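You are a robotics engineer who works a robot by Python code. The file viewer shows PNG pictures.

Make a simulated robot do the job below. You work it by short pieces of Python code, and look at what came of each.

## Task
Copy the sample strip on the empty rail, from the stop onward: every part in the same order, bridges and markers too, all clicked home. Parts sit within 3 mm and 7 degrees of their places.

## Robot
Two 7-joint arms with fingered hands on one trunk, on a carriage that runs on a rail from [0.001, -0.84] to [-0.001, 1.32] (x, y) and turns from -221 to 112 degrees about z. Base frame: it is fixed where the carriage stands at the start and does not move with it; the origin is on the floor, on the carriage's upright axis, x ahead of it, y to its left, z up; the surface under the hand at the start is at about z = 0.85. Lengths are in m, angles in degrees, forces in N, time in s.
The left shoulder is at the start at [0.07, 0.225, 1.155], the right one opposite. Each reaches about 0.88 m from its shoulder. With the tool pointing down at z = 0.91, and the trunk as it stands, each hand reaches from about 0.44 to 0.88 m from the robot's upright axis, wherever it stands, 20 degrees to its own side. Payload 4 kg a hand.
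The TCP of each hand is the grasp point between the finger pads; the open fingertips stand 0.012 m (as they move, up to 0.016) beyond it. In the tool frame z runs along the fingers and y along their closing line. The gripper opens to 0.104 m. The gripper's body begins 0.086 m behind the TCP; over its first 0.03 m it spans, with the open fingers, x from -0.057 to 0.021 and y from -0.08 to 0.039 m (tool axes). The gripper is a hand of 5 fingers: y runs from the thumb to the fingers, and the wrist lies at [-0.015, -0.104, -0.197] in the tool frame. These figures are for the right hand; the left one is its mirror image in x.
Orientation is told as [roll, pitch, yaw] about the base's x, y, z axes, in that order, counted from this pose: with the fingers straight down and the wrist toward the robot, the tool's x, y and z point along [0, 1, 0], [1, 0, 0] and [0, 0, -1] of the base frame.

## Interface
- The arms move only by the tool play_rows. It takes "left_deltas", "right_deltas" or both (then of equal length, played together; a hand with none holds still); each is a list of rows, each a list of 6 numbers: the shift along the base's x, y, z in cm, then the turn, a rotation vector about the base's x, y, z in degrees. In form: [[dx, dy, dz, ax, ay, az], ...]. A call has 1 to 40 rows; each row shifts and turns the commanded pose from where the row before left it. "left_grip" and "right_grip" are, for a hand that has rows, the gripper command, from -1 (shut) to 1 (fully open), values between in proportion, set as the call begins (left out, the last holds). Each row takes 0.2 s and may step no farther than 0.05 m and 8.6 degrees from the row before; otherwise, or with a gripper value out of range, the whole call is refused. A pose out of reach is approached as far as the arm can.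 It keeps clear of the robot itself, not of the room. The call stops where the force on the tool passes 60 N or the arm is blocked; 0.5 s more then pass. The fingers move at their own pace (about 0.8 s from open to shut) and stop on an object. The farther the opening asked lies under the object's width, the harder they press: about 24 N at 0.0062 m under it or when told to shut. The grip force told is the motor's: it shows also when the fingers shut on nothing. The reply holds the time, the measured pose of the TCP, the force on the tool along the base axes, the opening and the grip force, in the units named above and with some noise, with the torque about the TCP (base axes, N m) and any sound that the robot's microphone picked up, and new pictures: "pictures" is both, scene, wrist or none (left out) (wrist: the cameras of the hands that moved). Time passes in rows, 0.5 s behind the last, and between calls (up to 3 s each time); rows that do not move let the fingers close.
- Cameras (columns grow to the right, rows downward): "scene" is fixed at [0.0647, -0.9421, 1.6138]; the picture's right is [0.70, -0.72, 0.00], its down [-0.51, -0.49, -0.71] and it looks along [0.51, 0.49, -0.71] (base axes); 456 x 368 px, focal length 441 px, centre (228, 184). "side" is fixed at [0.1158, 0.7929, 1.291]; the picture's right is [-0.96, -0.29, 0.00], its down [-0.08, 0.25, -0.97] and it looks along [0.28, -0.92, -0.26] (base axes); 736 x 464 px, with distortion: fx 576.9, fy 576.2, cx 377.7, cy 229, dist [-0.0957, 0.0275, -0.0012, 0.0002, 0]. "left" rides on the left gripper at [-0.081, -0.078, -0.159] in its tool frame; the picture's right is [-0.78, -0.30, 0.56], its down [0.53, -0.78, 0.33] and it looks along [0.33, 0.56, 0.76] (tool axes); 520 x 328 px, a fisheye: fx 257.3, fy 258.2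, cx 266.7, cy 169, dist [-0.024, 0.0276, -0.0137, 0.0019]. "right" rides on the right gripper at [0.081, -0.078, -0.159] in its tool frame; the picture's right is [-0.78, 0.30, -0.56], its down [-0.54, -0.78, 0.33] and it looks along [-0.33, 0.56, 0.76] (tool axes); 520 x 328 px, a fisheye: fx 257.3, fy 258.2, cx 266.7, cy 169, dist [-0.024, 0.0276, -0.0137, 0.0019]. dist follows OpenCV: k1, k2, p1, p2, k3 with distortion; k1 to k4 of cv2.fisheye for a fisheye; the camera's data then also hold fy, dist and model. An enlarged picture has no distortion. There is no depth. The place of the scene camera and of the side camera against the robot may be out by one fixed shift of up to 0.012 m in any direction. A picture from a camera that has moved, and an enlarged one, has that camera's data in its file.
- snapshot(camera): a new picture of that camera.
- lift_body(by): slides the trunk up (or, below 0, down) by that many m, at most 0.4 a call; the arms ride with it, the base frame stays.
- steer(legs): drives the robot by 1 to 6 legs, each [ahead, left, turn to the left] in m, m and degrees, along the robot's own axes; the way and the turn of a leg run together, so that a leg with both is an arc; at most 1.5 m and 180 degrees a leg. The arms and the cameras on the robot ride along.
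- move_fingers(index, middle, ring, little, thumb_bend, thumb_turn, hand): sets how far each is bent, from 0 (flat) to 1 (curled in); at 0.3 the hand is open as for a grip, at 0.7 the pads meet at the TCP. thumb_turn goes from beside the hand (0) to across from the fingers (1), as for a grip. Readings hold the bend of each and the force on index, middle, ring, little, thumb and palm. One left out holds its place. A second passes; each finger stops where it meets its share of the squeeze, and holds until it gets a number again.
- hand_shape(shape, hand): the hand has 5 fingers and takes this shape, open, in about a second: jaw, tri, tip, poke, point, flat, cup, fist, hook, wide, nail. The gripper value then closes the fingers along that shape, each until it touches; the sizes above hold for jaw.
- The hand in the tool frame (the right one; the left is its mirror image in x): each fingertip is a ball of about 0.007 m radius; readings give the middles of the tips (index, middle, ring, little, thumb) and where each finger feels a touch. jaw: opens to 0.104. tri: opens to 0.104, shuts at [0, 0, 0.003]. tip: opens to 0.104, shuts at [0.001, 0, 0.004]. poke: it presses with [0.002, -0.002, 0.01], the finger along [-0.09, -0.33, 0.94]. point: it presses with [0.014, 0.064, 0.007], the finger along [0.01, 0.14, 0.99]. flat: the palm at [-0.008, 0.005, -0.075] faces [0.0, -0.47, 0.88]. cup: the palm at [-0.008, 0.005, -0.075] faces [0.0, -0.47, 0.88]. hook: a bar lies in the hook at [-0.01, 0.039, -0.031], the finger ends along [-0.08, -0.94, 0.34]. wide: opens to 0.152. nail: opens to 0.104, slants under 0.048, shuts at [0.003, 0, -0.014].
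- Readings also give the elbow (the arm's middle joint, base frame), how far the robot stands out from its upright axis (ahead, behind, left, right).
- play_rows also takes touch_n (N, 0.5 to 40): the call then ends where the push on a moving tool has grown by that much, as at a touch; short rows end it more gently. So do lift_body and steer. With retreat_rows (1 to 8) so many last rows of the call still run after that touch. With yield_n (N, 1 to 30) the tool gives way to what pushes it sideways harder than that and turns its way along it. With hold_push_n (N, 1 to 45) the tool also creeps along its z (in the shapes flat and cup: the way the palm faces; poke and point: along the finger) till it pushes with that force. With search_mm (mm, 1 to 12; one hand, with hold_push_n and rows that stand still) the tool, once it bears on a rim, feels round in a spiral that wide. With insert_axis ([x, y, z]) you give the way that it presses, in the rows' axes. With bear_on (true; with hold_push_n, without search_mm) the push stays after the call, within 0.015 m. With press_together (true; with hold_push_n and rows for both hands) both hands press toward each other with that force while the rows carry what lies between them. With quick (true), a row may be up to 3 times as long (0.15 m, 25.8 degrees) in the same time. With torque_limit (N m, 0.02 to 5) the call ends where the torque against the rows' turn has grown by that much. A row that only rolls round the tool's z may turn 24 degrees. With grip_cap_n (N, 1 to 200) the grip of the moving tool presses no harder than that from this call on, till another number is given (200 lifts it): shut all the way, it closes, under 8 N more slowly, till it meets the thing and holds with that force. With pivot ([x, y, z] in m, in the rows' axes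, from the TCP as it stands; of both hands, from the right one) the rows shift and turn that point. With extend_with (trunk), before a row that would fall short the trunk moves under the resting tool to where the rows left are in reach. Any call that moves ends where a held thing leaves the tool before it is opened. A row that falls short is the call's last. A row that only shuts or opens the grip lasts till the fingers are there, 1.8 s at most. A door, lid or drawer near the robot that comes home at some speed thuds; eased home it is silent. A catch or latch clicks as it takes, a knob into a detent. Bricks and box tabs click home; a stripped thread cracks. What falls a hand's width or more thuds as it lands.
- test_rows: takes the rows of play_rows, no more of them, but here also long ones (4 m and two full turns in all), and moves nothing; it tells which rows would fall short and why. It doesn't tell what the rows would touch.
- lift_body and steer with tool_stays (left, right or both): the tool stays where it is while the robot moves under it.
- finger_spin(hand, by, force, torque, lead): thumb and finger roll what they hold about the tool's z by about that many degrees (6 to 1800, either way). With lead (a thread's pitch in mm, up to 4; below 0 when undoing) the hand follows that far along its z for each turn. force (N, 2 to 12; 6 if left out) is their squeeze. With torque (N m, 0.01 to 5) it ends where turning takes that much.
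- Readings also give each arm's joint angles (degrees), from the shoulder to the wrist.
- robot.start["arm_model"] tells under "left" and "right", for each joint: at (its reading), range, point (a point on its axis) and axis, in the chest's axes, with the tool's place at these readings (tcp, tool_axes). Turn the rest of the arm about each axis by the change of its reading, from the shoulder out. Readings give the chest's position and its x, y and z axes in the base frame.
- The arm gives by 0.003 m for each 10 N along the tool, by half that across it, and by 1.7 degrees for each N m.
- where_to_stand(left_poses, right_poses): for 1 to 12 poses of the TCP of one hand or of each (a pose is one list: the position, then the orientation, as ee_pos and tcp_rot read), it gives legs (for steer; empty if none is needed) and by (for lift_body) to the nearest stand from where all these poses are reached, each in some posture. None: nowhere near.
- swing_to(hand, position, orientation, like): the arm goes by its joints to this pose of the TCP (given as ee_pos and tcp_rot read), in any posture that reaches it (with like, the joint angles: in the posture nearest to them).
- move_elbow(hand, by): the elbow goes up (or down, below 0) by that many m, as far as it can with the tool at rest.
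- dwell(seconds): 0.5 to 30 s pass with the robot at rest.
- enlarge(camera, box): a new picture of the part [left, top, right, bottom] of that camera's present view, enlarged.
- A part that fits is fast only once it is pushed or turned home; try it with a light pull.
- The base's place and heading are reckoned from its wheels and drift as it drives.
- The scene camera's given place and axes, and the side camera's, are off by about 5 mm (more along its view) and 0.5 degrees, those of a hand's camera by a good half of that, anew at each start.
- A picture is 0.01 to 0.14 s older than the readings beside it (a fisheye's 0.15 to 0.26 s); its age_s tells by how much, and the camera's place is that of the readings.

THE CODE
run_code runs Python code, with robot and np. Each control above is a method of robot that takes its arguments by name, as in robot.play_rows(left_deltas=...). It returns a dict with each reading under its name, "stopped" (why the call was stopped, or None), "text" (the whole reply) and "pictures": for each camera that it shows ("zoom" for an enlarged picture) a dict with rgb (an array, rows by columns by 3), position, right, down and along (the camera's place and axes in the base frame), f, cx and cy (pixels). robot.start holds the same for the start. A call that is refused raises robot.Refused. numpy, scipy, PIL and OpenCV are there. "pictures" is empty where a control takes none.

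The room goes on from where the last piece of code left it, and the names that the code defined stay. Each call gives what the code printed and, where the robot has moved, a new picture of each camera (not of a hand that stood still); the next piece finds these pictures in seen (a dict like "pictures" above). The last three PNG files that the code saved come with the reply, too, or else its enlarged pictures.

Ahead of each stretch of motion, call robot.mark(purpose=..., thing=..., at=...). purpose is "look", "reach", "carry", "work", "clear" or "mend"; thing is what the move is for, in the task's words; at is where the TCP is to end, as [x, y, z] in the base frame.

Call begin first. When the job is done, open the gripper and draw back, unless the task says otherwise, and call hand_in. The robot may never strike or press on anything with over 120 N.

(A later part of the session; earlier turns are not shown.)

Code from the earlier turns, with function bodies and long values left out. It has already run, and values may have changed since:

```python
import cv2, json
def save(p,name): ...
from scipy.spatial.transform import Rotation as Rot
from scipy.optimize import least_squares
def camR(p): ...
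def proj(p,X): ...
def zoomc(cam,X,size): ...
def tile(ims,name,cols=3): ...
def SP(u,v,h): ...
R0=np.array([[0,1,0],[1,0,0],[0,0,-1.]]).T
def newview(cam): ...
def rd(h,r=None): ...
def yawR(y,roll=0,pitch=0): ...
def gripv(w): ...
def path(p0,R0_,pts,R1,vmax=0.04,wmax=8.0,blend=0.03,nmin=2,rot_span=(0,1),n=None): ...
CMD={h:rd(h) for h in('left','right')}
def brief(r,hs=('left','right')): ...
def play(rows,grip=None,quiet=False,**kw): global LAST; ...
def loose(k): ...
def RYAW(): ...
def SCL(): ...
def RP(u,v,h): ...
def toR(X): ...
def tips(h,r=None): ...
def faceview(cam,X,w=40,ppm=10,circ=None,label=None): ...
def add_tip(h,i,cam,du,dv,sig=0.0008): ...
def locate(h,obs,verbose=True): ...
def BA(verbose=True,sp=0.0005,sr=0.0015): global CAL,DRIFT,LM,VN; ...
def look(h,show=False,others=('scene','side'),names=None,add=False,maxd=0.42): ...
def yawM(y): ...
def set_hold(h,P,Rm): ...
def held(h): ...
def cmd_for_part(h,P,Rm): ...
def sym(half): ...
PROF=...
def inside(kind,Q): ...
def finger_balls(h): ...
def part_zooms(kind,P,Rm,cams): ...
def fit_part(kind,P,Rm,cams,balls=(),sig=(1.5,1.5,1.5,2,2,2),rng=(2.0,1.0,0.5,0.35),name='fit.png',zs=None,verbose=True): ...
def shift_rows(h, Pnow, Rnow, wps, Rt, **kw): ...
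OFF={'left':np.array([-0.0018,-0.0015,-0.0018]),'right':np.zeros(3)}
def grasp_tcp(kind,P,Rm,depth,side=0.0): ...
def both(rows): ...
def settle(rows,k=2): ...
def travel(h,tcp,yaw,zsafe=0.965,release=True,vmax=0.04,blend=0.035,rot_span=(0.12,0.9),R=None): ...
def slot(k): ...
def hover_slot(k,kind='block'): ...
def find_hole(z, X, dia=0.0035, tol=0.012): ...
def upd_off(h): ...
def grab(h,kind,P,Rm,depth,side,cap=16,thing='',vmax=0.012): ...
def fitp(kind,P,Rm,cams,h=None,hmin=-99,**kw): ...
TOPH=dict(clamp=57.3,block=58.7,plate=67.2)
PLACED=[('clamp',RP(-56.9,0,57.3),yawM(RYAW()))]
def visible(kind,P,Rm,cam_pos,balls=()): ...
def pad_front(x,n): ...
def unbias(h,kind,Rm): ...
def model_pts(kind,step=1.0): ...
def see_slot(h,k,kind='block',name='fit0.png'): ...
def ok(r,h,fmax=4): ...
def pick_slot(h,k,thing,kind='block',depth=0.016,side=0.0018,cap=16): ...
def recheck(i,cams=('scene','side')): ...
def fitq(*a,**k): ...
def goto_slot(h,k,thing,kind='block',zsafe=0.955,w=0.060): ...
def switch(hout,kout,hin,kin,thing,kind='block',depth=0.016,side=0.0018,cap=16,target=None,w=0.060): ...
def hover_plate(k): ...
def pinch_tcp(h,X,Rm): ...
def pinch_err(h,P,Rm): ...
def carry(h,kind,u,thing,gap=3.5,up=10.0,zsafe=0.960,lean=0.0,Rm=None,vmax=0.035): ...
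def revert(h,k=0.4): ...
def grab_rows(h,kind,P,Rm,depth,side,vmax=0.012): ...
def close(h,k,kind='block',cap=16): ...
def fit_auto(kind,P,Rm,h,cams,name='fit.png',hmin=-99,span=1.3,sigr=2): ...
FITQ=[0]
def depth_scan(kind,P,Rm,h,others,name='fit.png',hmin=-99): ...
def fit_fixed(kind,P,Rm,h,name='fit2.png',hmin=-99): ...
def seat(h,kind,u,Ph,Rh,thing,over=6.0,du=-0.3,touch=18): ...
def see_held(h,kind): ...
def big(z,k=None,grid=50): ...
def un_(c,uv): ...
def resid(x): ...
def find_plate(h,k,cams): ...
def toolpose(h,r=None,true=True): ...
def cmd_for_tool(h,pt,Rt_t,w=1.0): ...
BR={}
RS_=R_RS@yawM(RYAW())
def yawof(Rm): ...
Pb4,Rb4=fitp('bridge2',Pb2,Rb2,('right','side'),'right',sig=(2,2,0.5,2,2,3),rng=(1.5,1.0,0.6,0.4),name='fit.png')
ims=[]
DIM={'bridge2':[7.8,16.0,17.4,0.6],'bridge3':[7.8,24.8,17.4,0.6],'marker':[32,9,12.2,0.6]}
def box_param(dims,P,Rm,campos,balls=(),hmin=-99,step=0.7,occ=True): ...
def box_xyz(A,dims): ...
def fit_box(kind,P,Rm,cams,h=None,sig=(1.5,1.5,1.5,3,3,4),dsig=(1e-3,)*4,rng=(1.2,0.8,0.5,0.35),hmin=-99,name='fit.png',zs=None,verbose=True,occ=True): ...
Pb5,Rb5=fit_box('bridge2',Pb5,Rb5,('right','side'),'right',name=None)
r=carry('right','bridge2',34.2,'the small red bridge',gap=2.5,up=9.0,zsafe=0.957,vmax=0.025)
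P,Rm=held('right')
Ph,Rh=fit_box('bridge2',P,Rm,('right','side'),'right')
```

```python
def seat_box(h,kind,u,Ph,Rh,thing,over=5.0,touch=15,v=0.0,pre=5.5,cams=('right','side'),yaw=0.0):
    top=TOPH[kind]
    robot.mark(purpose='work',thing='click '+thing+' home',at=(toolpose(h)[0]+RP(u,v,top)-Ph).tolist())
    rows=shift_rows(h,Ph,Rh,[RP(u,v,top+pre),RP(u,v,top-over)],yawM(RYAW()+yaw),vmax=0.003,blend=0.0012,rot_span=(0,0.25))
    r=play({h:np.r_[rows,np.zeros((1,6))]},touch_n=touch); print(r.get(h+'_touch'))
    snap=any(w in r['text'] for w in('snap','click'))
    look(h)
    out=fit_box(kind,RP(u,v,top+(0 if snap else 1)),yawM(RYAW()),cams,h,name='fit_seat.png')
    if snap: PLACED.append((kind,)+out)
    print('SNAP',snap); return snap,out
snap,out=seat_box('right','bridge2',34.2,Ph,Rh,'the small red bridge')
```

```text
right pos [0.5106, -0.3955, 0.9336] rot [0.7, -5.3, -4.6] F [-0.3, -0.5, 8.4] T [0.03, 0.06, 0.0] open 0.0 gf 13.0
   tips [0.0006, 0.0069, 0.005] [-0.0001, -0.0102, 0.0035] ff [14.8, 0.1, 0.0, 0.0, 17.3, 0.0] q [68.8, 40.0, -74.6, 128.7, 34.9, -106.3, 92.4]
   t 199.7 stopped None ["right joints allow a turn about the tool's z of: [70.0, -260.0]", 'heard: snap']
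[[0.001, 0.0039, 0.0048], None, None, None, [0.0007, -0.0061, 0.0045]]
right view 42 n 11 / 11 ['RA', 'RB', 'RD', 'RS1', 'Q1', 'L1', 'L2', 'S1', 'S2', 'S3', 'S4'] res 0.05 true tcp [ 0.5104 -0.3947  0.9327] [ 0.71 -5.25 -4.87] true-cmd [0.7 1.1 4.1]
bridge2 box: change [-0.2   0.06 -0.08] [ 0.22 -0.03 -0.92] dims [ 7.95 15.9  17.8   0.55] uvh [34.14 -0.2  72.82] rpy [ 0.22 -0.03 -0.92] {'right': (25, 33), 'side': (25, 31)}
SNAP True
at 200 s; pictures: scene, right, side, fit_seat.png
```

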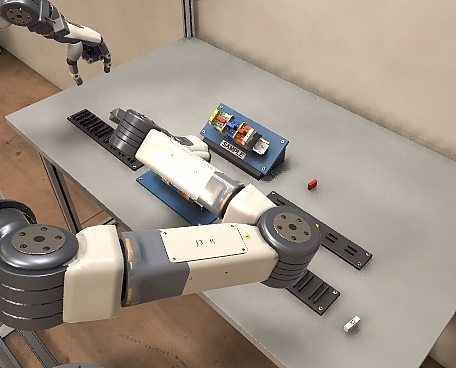

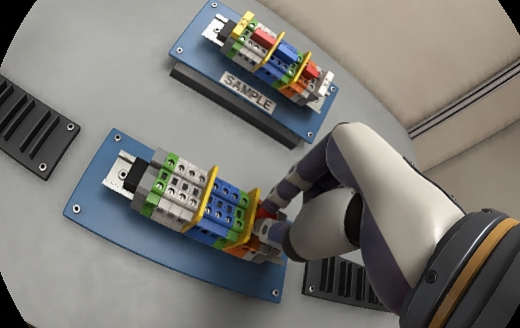

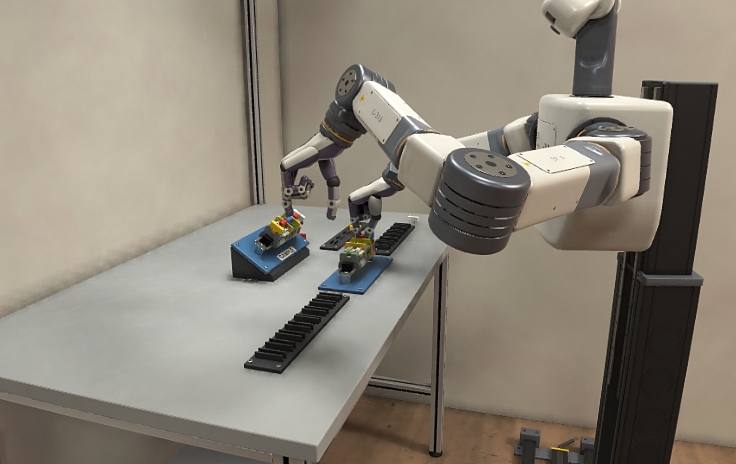

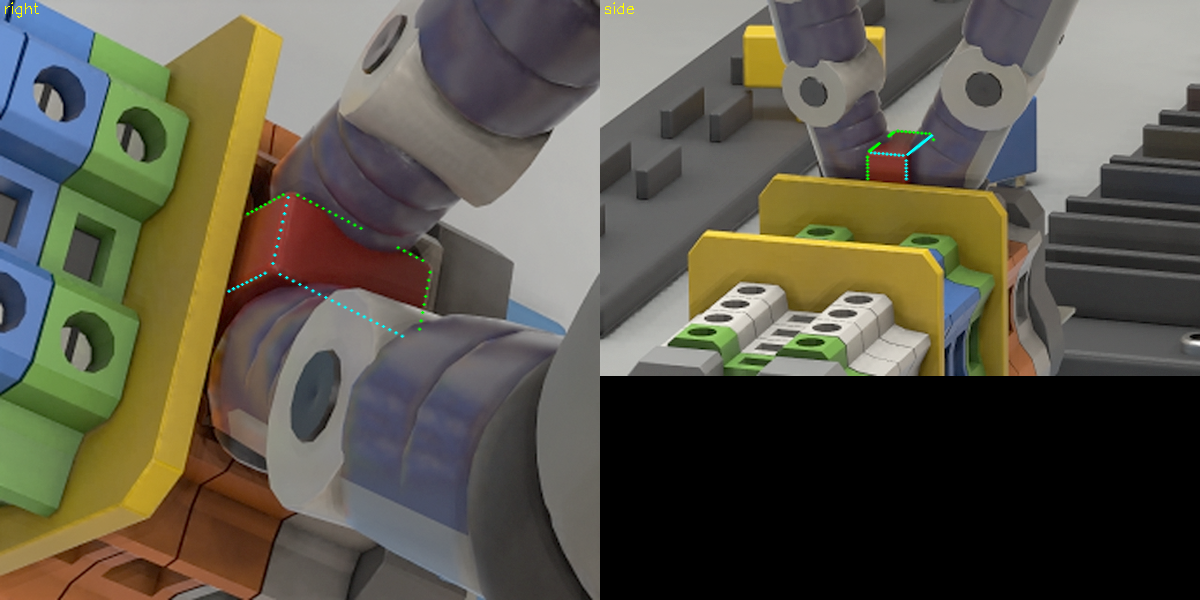

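```python
OFF['right']=np.array([0.001,0.0010,-0.0003])
Px,yx=loose('X1'); Rx=yawM(yx)
g=pinch_tcp('right',Px+[0,0,-0.004],Rx)
rows=travel('right',g+[0,0,0.026],yx,zsafe=0.965,vmax=0.04,blend=0.025,rot_span=(0.15,0.85))
t=robot.test_rows(right_deltas=rows.tolist())['text']; print(len(rows),t)
assert t.startswith('every row')
robot.mark(purpose='reach',thing='the yellow marker X1',at=g.tolist())
r=play(settle({'right':rows},2),{'right':gripv(0.046)}); ok(r,'right')
look('right')
Px2,Rx2=fit_box('marker',Px,Rx,('right','side'),'right',sig=(3,3,2,0.3,0.3,4),dsig=(0.7,0.5,0.7,0.2),rng=(2.5,1.5,1.0,0.6,0.35))
print(pinch_err('right',Px2,Rx2))
z=zoomc('right',Px2-[0,0,0.01],0.10); k=900/max(z['rgb'].shape[:2]); save((255*(cv2.resize(z['rgb'],None,fx=k,fy=k,interpolation=cv2.INTER_CUBIC)/255.)**0.6).astype(np.uint8),'z.png')
```

```text
13 every row is in reach
right fingertips at the last pose, as now bent (base frame): [[0.628, -0.658, 0.9], [0.62, -0.669, 0.964], [0.623, -0.686, 0.971], [0.625, -0.698, 0.976], [0.611, -0.663, 0.902]]
right pos [0.6217, -0.6593, 0.906] rot [0.1, 0.1, 13.7] F [0.5, 0.0, -0.4] T [0.0, -0.01, -0.01] open 0.0464 gf 0.1
   tips [-0.0007, 0.03, 0.0045] [0.0004, -0.0303, 0.0035] ff [0.0, 0.0, 0.1, 0.0, 0.0, 0.0] q [59.4, 80.2, -64.8, 106.6, 65.7, -53.7, 31.3]
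   t 202.8 stopped None ["right joints allow a turn about the tool's z of: [150.0, -180.0]"]
right view 43 n 7 / 7 ['RC', 'Q1', 'Q2', 'F1', 'F2', 'F4', 'S4'] res 0.04 true tcp [ 0.6213 -0.6605  0.9053] [ 0.22  0.17 13.58] true-cmd [1.2 0.6 0.5]
marker box: change [-0.82  0.26  0.38] [-0.03  0.14 -0.22] dims [32.17  9.06 12.62  0.71] uvh [301.64 109.54  18.11] rpy [-0.03  0.14 13.56] {'right': (137, 142), 'side': (127, 142)}
[ 0.8766 -0.6652 22.3689]
at 203 s; pictures: scene, right, side, fit.png, z.png
```

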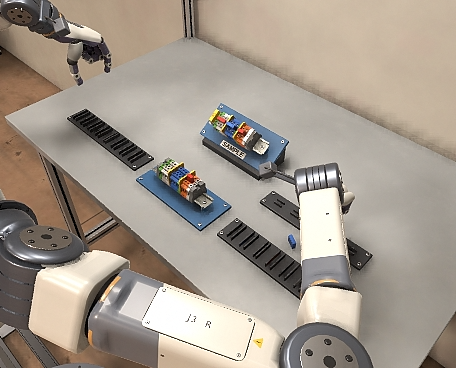

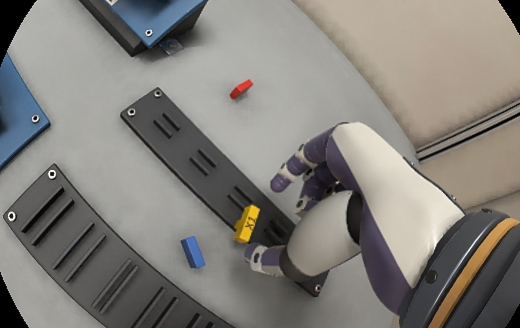

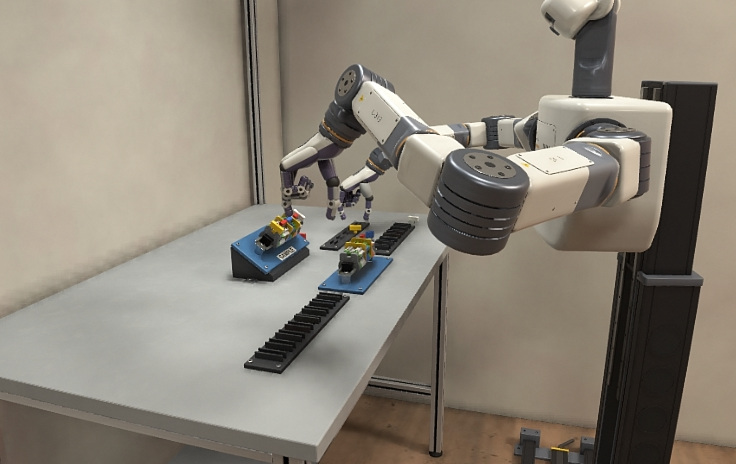

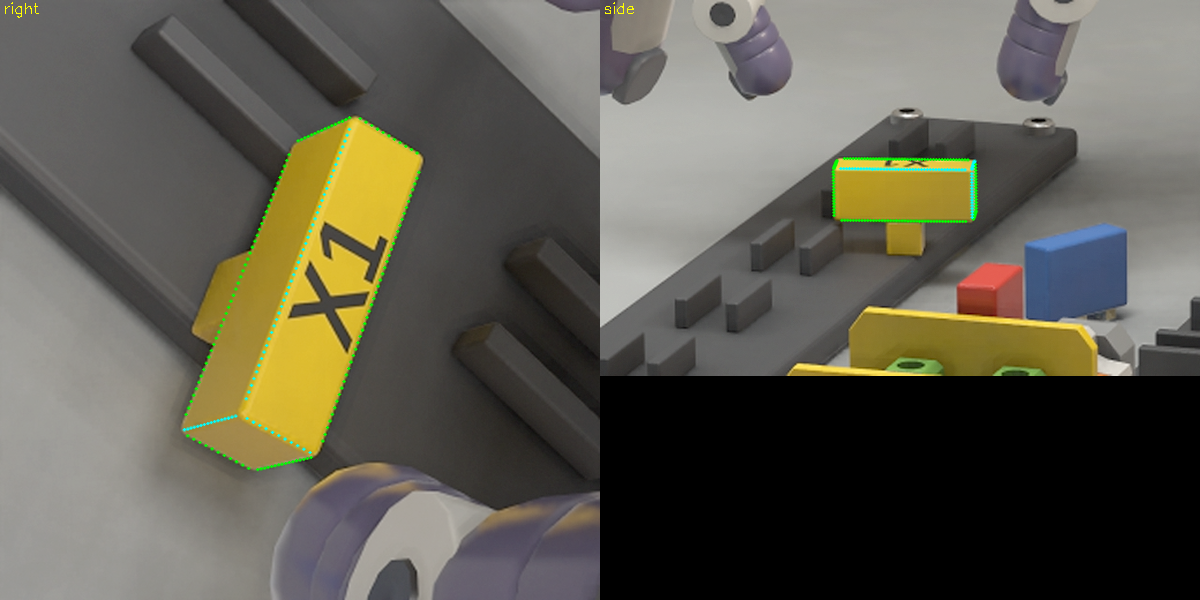

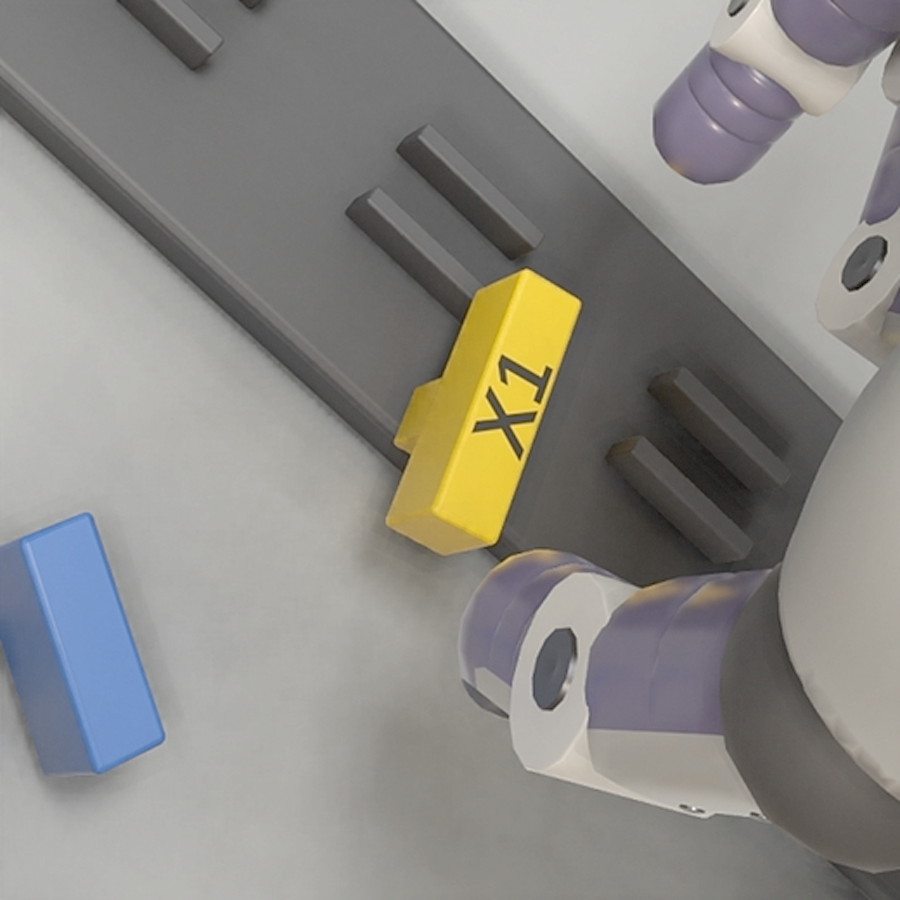

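```python
DIM['marker']=[32.15,9.05,12.6,0.7]; PROF['marker']=([(-4,-20.4),(-4,-12.6),(-16,-12.6),(-16,0),(16,0),(16,-12.6),(4,-12.6),(4,-20.4)],9.0)
BR['b3']=fit_box('bridge3',BR['b3'][0],yawM(yawof(BR['b3'][1])),('right','scene','side'),None,sig=(2,2,1,.1,.1,3),name=None)
Rx=yawM(yawof(Rx2))
rows,g=grab_rows('right','marker',Px2+Rx@[0.0005,0,0],Rx,0.004,0.0,vmax=0.008)
robot.mark(purpose='reach',thing='the yellow marker X1',at=g.tolist())
r=play(settle({'right':rows},2),{'right':gripv(0.040)}); ok(r,'right')
look('right')
Px3,Rx3=fit_box('marker',Px2,Rx2,('right','side'),'right',sig=(2,2,0.5,0.3,0.3,3))
print(pinch_err('right',Px3,Rx3), (Rx3.T@(tips('right')-Px3).T).T*1000)
```

```text
bridge3 box: change [-0.2   0.01  0.39] [-0.05 -0.39  0.55] dims [ 7.95 24.7  17.8   0.55] uvh [281.15  61.65   9.94] rpy [ -0.05  -0.39 -30.2 ] {'right': (125, 130), 'scene': (117, 130), 'side': (108, 130)}
right pos [0.6197, -0.66, 0.879] rot [0.1, 0.1, 13.7] F [0.5, -1.2, -0.2] T [-0.04, -0.04, -0.03] open 0.0396 gf 0.1
   tips [0.0002, 0.027, 0.0041] [-0.0005, -0.0283, 0.0029] ff [0.0, 0.0, 0.0, 0.1, 0.1, 0.0] q [56.7, 79.6, -66.0, 106.0, 62.9, -50.4, 32.9]
   t 204.3 stopped None ["right joints allow a turn about the tool's z of: [150.0, -180.0]"]
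right view 44 n 6 / 6 ['RC', 'Q2', 'F1', 'F2', 'F4', 'S4'] res 0.02 true tcp [ 0.6202 -0.6599  0.8784] [ 0.14  0.17 13.56] true-cmd [ 0.7  0.7 -0.1]
marker box: change [-0.03  0.04 -0.01] [ 0.07 -0.08  0.03] dims [32.15  9.05 12.6   0.7 ] uvh [301.61 109.51  18.11] rpy [ 0.03  0.06 13.59] {'right': (128, 136), 'side': (115, 136)}
[ 0.0177  0.1589 -4.5867] [[ 27.0157   0.6707  -6.5398]
 [-28.2838   0.1565  -5.23  ]]
at 204 s; pictures: scene, right, side, fit.png
```

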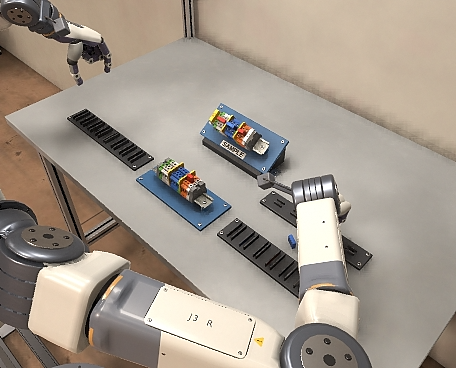

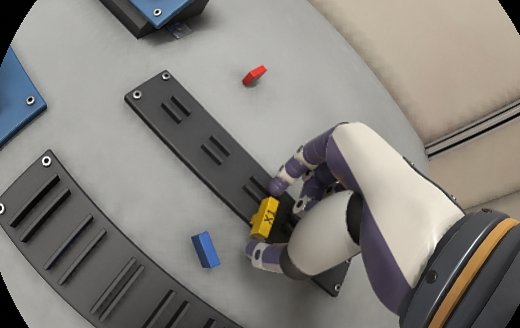

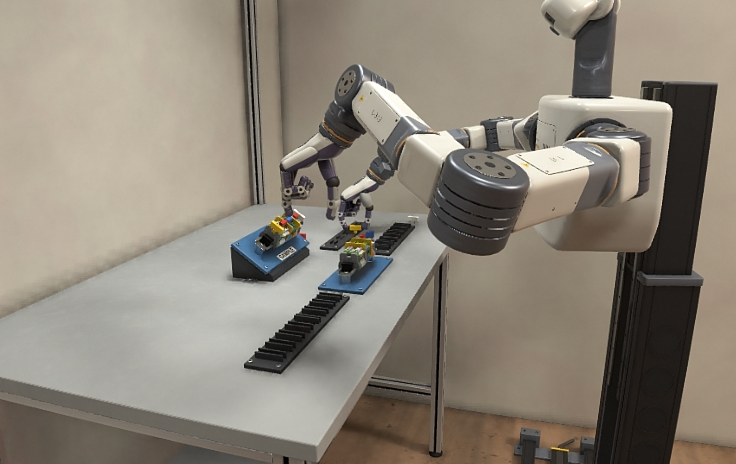

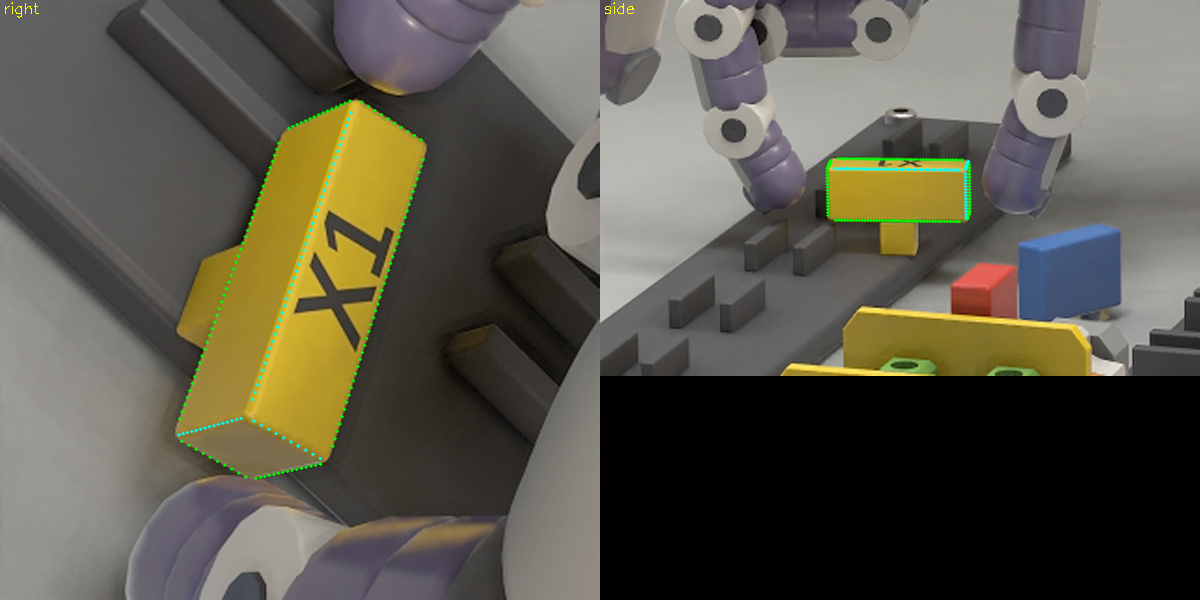

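```python
def pinch_box(h,kind,P,Rm,cams=('right','side'),cap=13):
    r=play({h:np.zeros((1,6))},{h:-1},grip_cap_n=5,quiet=True)
    look(h); P1,R1=fit_box(kind,P,Rm,cams,h,name=None)
    ff=r[h+'_finger forces']; print('light',ff,r[h+'_opening'])
    assert min(ff[0],ff[4])>3 and FITQ[0]>0.55 and np.linalg.norm(P1-P)<0.003 and Rot.from_matrix(R1@Rm.T).magnitude()<np.radians(9)
    r=play({h:np.zeros((1,6))},{h:-1},grip_cap_n=cap); print(r.get(h+'_touch'))
    look(h); P2,R2=fit_box(kind,P1,R1,cams,h)
    set_hold(h,P2,R2); print('tips in the part',((R2.T@(tips(h)-P2).T).T*1000).round(1).tolist())
    return P2,R2
Px4,Rx4=pinch_box('right','marker',Px3,Rx3)
```

```text
right view 45 n 7 / 7 ['RC', 'Q2', 'F1', 'F2', 'F3', 'F4', 'S4'] res 0.02 true tcp [ 0.6204 -0.6599  0.8783] [ 0.15  0.15 13.55] true-cmd [ 0.9  0.7 -0.2]
marker box: change [0.93 0.05 0.99] [0.32 4.48 0.31] dims [32.15  9.05 12.6   0.7 ] uvh [301.33 110.41  19.1 ] rpy [ 0.36  4.53 13.91] {'right': (76, 115), 'side': (75, 117)}
light [5.0, 0.1, 0.0, 0.0, 4.9, 0.1] 0.029
right pos [0.6197, -0.66, 0.8791] rot [0.1, 0.1, 13.7] F [0.7, -0.4, 0.1] T [0.0, -0.01, -0.01] open 0.0276 gf 13.2
   tips [0.0003, 0.0214, 0.0045] [-0.0005, -0.0188, 0.0032] ff [12.5, 0.0, 0.0, 0.1, 12.4, 0.0] q [56.7, 79.6, -66.0, 106.0, 62.9, -50.4, 32.9]
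   t 206.4 stopped None ["right joints allow a turn about the tool's z of: [150.0, -180.0]"]
[[0.0007, 0.018, 0.0044], None, None, None, [-0.0001, -0.0138, 0.0032]]
right view 46 n 7 / 7 ['RC', 'Q2', 'F1', 'F2', 'F3', 'F4', 'S4'] res 0.02 true tcp [ 0.6203 -0.6598  0.8783] [ 0.16  0.16 13.56] true-cmd [ 0.8  0.7 -0.2]
marker box: change [ 2.03 -0.14  0.06] [ 0.12  0.2  -1.01] dims [32.15  9.05 12.6   0.7 ] uvh [300.98 112.42  18.99] rpy [ 0.41  4.74 12.9 ] {'right': (87, 109), 'side': (71, 98)}
tips in the part [[19.1, 1.0, -6.3], [-21.0, -0.1, -8.2]]
at 206 s; pictures: scene, right, side, fit.png
```

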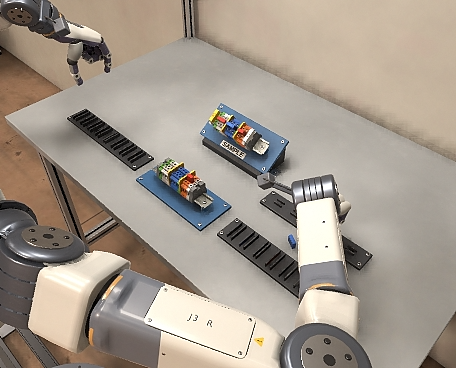

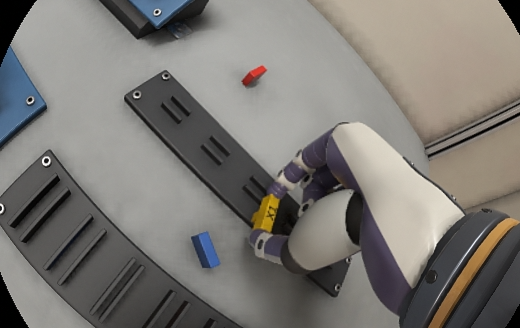

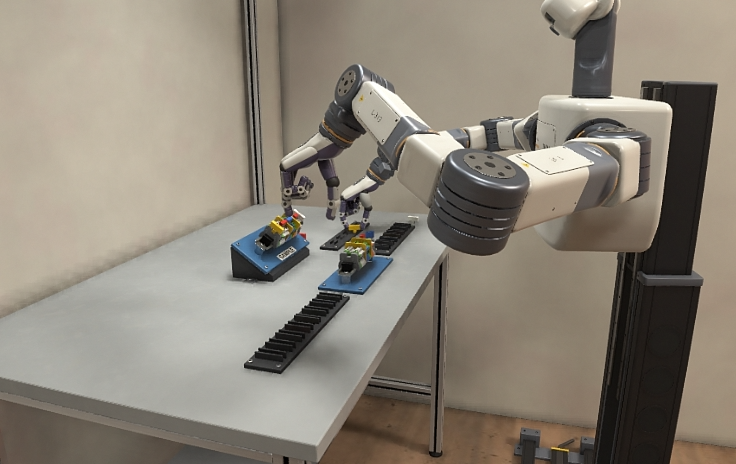

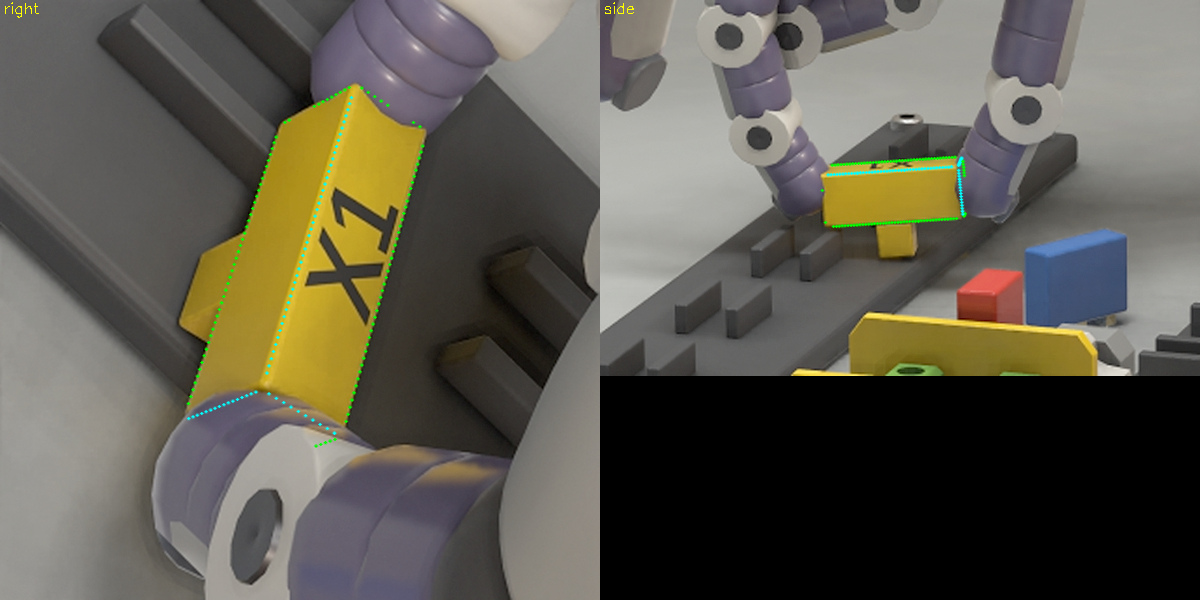

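```python
r=carry('right','marker',-56.9,'the yellow marker X1',gap=0.0,up=11.5,zsafe=0.968,vmax=0.04); ok(r,'right')
look('right'); P,Rm=held('right'); print('expected',toR(P).round(2))
Ph,Rh=fit_box('marker',P,Rm,('right','side'),'right')
```

```text
right pos [0.5091, -0.303, 0.9408] rot [-0.5, -4.7, 1.2] F [-0.5, 0.2, -0.6] T [-0.03, -0.03, 0.02] open 0.027 gf 13.2
   tips [0.0003, 0.0214, 0.0045] [-0.0005, -0.0188, 0.0032] ff [11.7, 0.0, 0.1, 0.0, 11.6, 0.0] q [78.8, 25.8, -82.8, 118.5, 40.3, -104.5, 95.3]
   t 210.3 stopped None ["right joints allow a turn about the tool's z of: [80.0, -250.0]"]
right view 47 n 10 / 10 ['RA', 'RB', 'RD', 'RS1', 'Q1', 'Q2', 'L1', 'L2', 'S1', 'S2'] res 0.03 true tcp [ 0.5078 -0.3039  0.9404] [-0.39 -4.82  0.96] true-cmd [ 0.7  0.4 -0.3]
expected [-56.61  -0.05  81.67]
marker box: change [ 0.13  0.05 -0.19] [-0.34 -0.04  0.51] dims [32.15  9.05 12.6   0.7 ] uvh [-56.65   0.08  81.47] rpy [-0.44 -0.28  0.77] {'right': (93, 106), 'side': (83, 110)}
at 210 s; pictures: scene, right, side, fit.png
```

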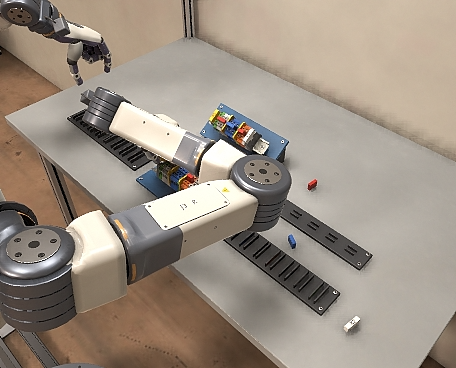

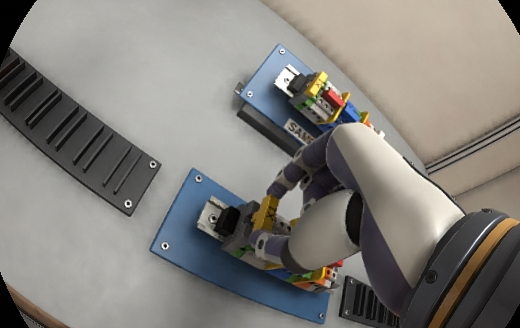

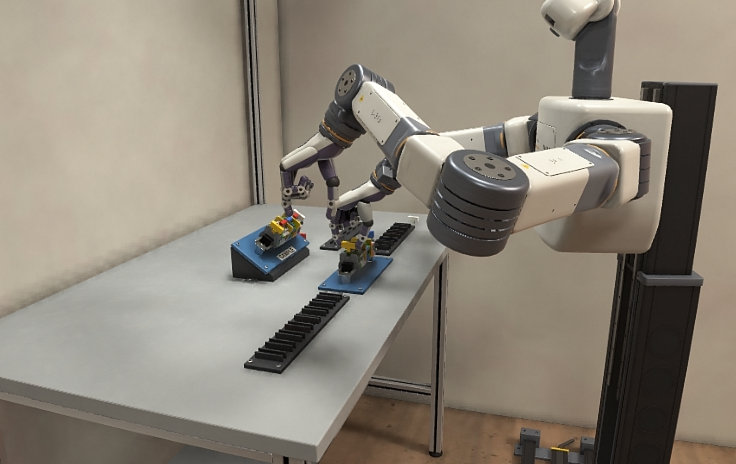

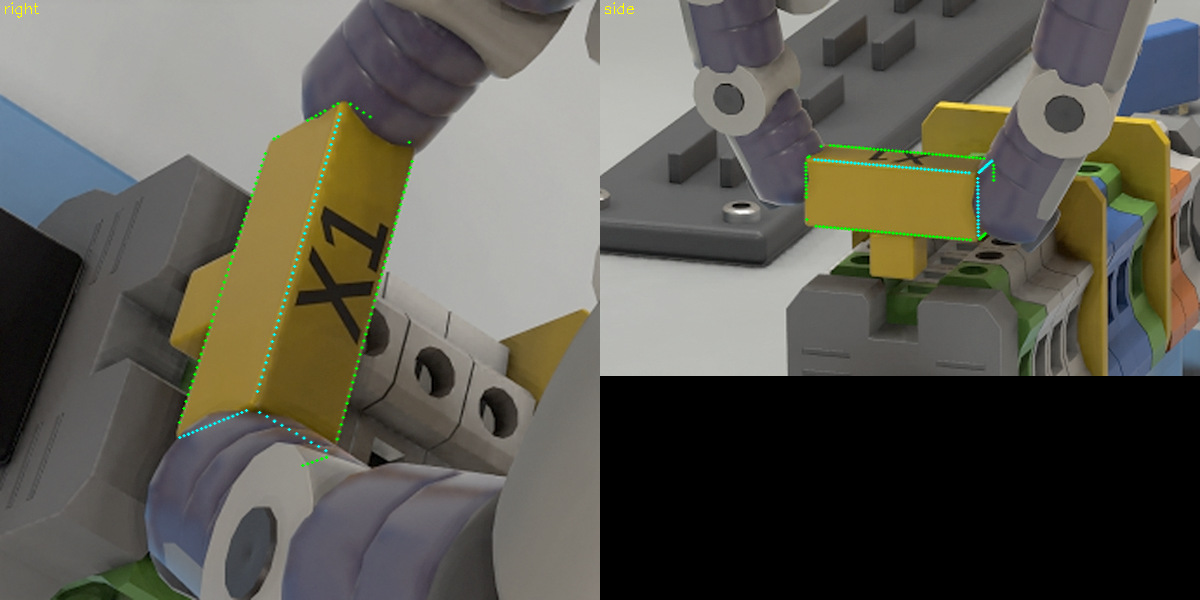

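```python
TOPH['marker']=70.4
snap,out=seat_box('right','marker',-56.9,Ph,Rh,'the yellow marker X1',pre=9.0,over=5.0)
```

```text
right pos [0.5078, -0.3027, 0.9291] rot [0.1, -4.7, 0.3] F [0.1, -0.7, 7.4] T [0.02, 0.03, -0.04] open 0.0273 gf 12.5
   tips [0.0003, 0.0214, 0.0045] [-0.0005, -0.0188, 0.0032] ff [12.7, 0.1, 0.0, 0.0, 12.6, 0.0] q [77.3, 25.7, -83.4, 118.2, 38.7, -103.9, 96.4]
   t 212.1 stopped None ["right joints allow a turn about the tool's z of: [70.0, -250.0]", 'heard: snap']
[[0.0002, 0.0176, 0.0029], None, None, None, [0.0002, -0.0142, 0.0027]]
right view 48 n 10 / 10 ['RA', 'RB', 'RD', 'RS1', 'Q1', 'Q2', 'L1', 'L2', 'S1', 'S2'] res 0.03 true tcp [ 0.5075 -0.3033  0.9286] [ 0.16 -4.66  0.21] true-cmd [0.5 0.8 3.8]
marker box: change [-0.22  0.09  0.27] [0.4  0.29 0.28] dims [32.15  9.05 12.6   0.7 ] uvh [-57.    -0.22  70.67] rpy [0.4  0.29 0.28] {'right': (94, 110), 'side': (81, 111)}
SNAP True
at 212 s; pictures: scene, right, side, fit_seat.png
```

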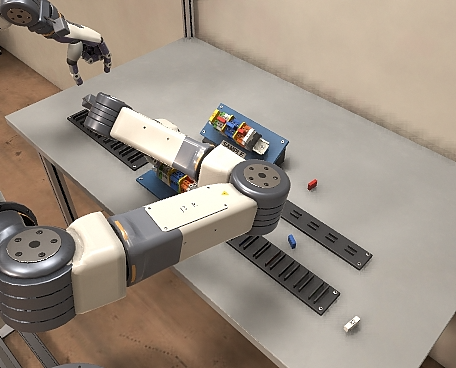

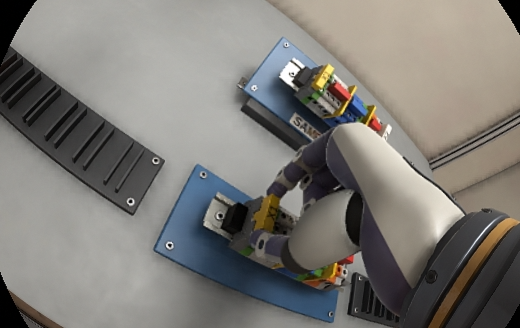

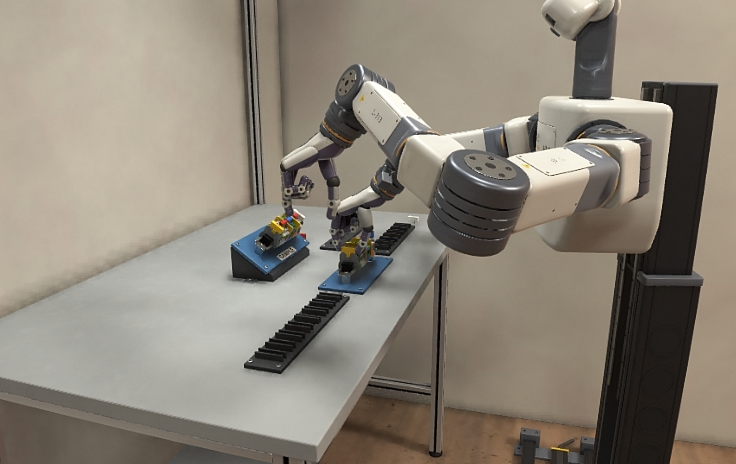

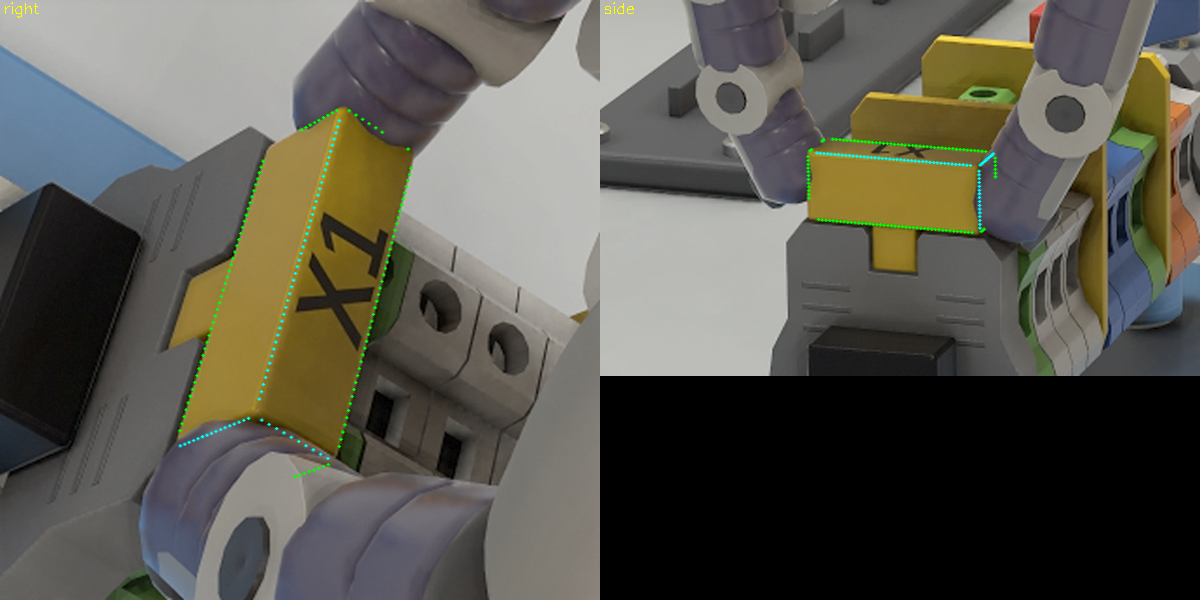

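```python
OFF['right']=np.array([0.0008,0.0008,-0.0002])
Pb,Rb=BR['b3']; yb=yawof(Rb)
def bridge_tool(P,yb): return P+[0,0,-0.0020], yawR(yb-4.5,pitch=-4.0)
g,Rg=bridge_tool(Pb,yb)
rows=travel('right',g+[0,0,0.022],None,zsafe=0.965,vmax=0.04,blend=0.025,rot_span=(0.15,0.85),R=Rg)
t=robot.test_rows(right_deltas=rows.tolist())['text']; print(len(rows),t)
assert t.startswith('every row')
robot.mark(purpose='reach',thing='the blue bridge',at=g.tolist())
r=play(settle({'right':rows},2),{'right':gripv(0.042)}); ok(r,'right')
look('right')
Pb2,Rb2=fit_box('bridge3',Pb,yawM(yb),('right','side'),'right',sig=(2,2,0.5,0.2,0.2,3))
print(pinch_err('right',Pb2,Rb2))
```

```text
16 every row is in reach
right fingertips at the last pose, as now bent (base frame): [[0.591, -0.653, 0.89], [0.563, -0.645, 0.951], [0.552, -0.656, 0.957], [0.544, -0.664, 0.963], [0.558, -0.63, 0.888]]
right pos [0.5724, -0.6393, 0.8925] rot [0.1, -3.9, -34.5] F [0.2, 0.5, -0.5] T [0.0, 0.02, -0.03] open 0.0424 gf 0.1
   tips [-0.0002, 0.0277, 0.0044] [0.0001, -0.0291, 0.0033] ff [0.1, 0.0, 0.0, 0.0, 0.1, 0.1] q [70.5, 72.6, -81.1, 122.1, 39.4, -90.5, 98.9]
   t 215.8 stopped None ["right joints allow a turn about the tool's z of: [80.0, -250.0]"]
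right view 49 n 7 / 7 ['RC', 'Q4', 'Q2', 'F1', 'F2', 'S4', 'S6'] res 0.05 true tcp [ 0.5743 -0.6404  0.8922] [  0.33  -3.9  -34.68] true-cmd [ 2.4  0.6 -0.6]
bridge3 box: change [0.   0.02 0.07] [ 0.02 -0.03  0.48] dims [ 7.95 24.7  17.8   0.55] uvh [281.13  61.67  10.01] rpy [  0.02  -0.03 -29.72] {'right': (122, 130), 'side': (106, 130)}
[ 1.5863  0.2056 17.3276]
at 216 s; pictures: scene, right, side, fit.png
```

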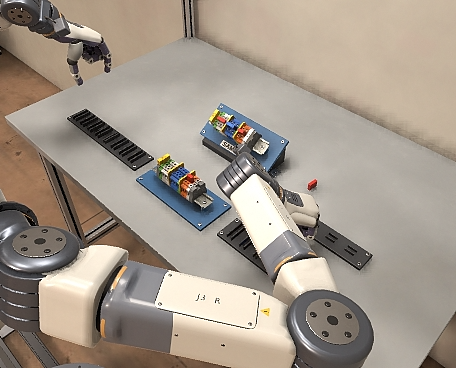

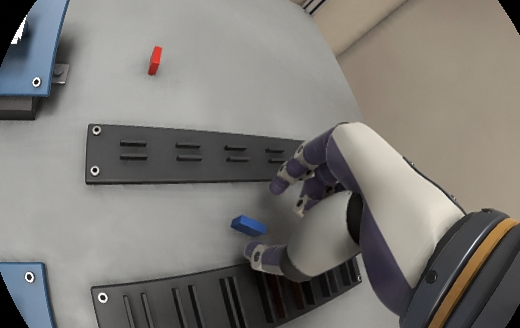

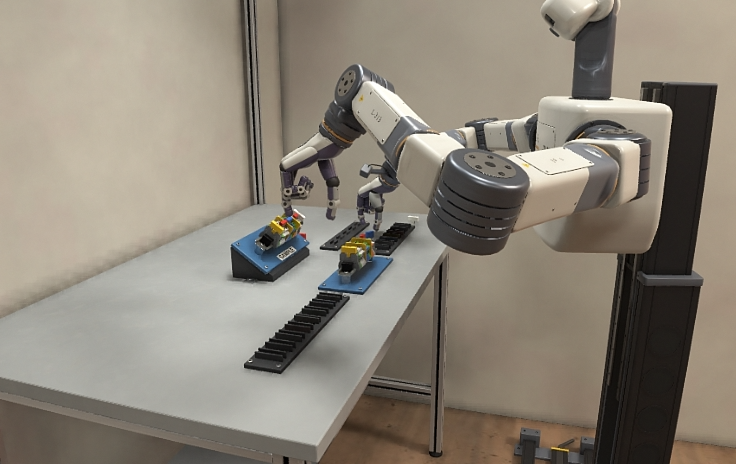

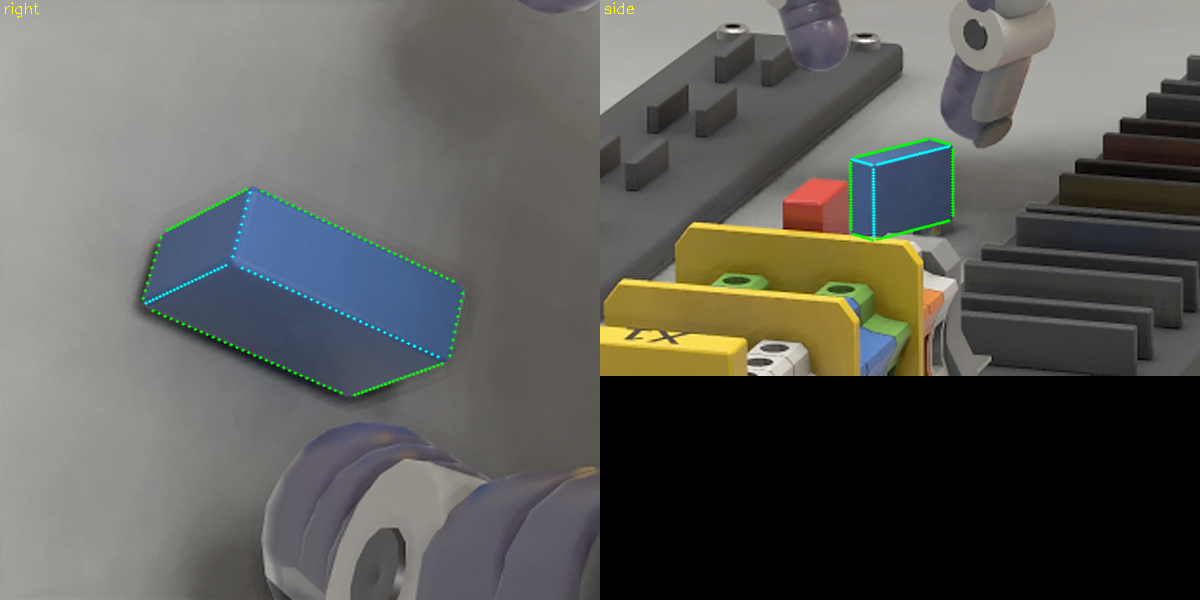

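```python
def take_bridge(h,kind,P,Rm,thing):
    g,Rg=bridge_tool(P,yawof(Rm)); p1,R1=cmd_for_tool(h,g,Rg.as_matrix()@R0); p0=CMD[h][0]
    rows=path(*CMD[h],[[p1[0],p1[1],p0[2]-0.45*(p0[2]-p1[2])],p1],R1,vmax=0.007,blend=0.006,rot_span=(0,0.6))
    robot.mark(purpose='reach',thing=thing,at=g.tolist())
    r=play(settle({h:rows},2),{h:gripv(0.019)},quiet=True); ok(r,h)
    look(h); P3,R3=fit_box(kind,P,Rm,(h,'side'),h,sig=(2,2,0.5,0.3,0.3,3),name='fit0.png')
    e=pinch_err(h,P3,R3); print('pinch',e.round(1),((R3.T@(tips(h)-P3).T).T*1000).round(1).tolist())
    assert FITQ[0]>0.55 and abs(e[0])<1.5 and abs(e[1])<2 and -5.3<e[2]<-3
    return P3,R3
Pb3,Rb3=take_bridge('right','bridge3',Pb2,Rb2,'the blue bridge')
Pb4,Rb4=pinch_box('right','bridge3',Pb3,Rb3)
```

```text
right view 50 n 5 / 5 ['RC', 'Q2', 'F1', 'F2', 'S4'] res 0.08 true tcp [ 0.5721 -0.6402  0.8704] [ -0.23  -3.72 -34.15] true-cmd [ 1.8  0.6 -0.9]
bridge3 box: change [0.03 0.01 0.02] [ 0.22 -0.03 -0.17] dims [ 7.95 24.7  17.8   0.55] uvh [281.13  61.69  10.03] rpy [  0.24  -0.06 -29.89] {'right': (114, 130), 'side': (65, 95)}
pinch [-0.5 -0.7 -4.5] [[16.1, -2.5, -5.5], [-17.2, 0.6, -7.0]]
right view 51 n 5 / 5 ['RC', 'Q2', 'F1', 'F2', 'S4'] res 0.03 true tcp [ 0.5723 -0.64    0.8716] [ -0.17  -3.82 -34.16] true-cmd [2.  0.8 0.3]
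bridge3 box: change [ 1.18 -1.35 -1.03] [ 3.23  2.37 -3.91] dims [ 7.95 24.7  17.8   0.55] uvh [282.9   62.05   8.99] rpy [  3.39   2.43 -33.72] {'right': (19, 88), 'side': (43, 78)}
light [6.9, 0.1, 0.0, 0.1, 6.6, 0.0] 0.0002
Traceback (most recent call last):
  File "code122", line 11, in <module>
    Pb4,Rb4=pinch_box('right','bridge3',Pb3,Rb3)
            ~~~~~~~~~^^^^^^^^^^^^^^^^^^^^^^^^^^^
  File "code118", line 5, in pinch_box
    assert min(ff[0],ff[4])>3 and FITQ[0]>0.55 and np.linalg.norm(P1-P)<0.003 and Rot.from_matrix(R1@Rm.T).magnitude()<np.radians(9)
           ^^^^^^^^^^^^^^^^^^^^^^^^^^^^^^^^^^^^^^^^^^^^^^^^^^^^^^^^^^^^^^^^^^^^^^^^^^^^^^^^^^^^^^^^^^^^^^^^^^^^^^^^^^^^^^^^^^^^^^^^^
AssertionError
at 218 s; pictures: scene, right, side, fit0.png
```

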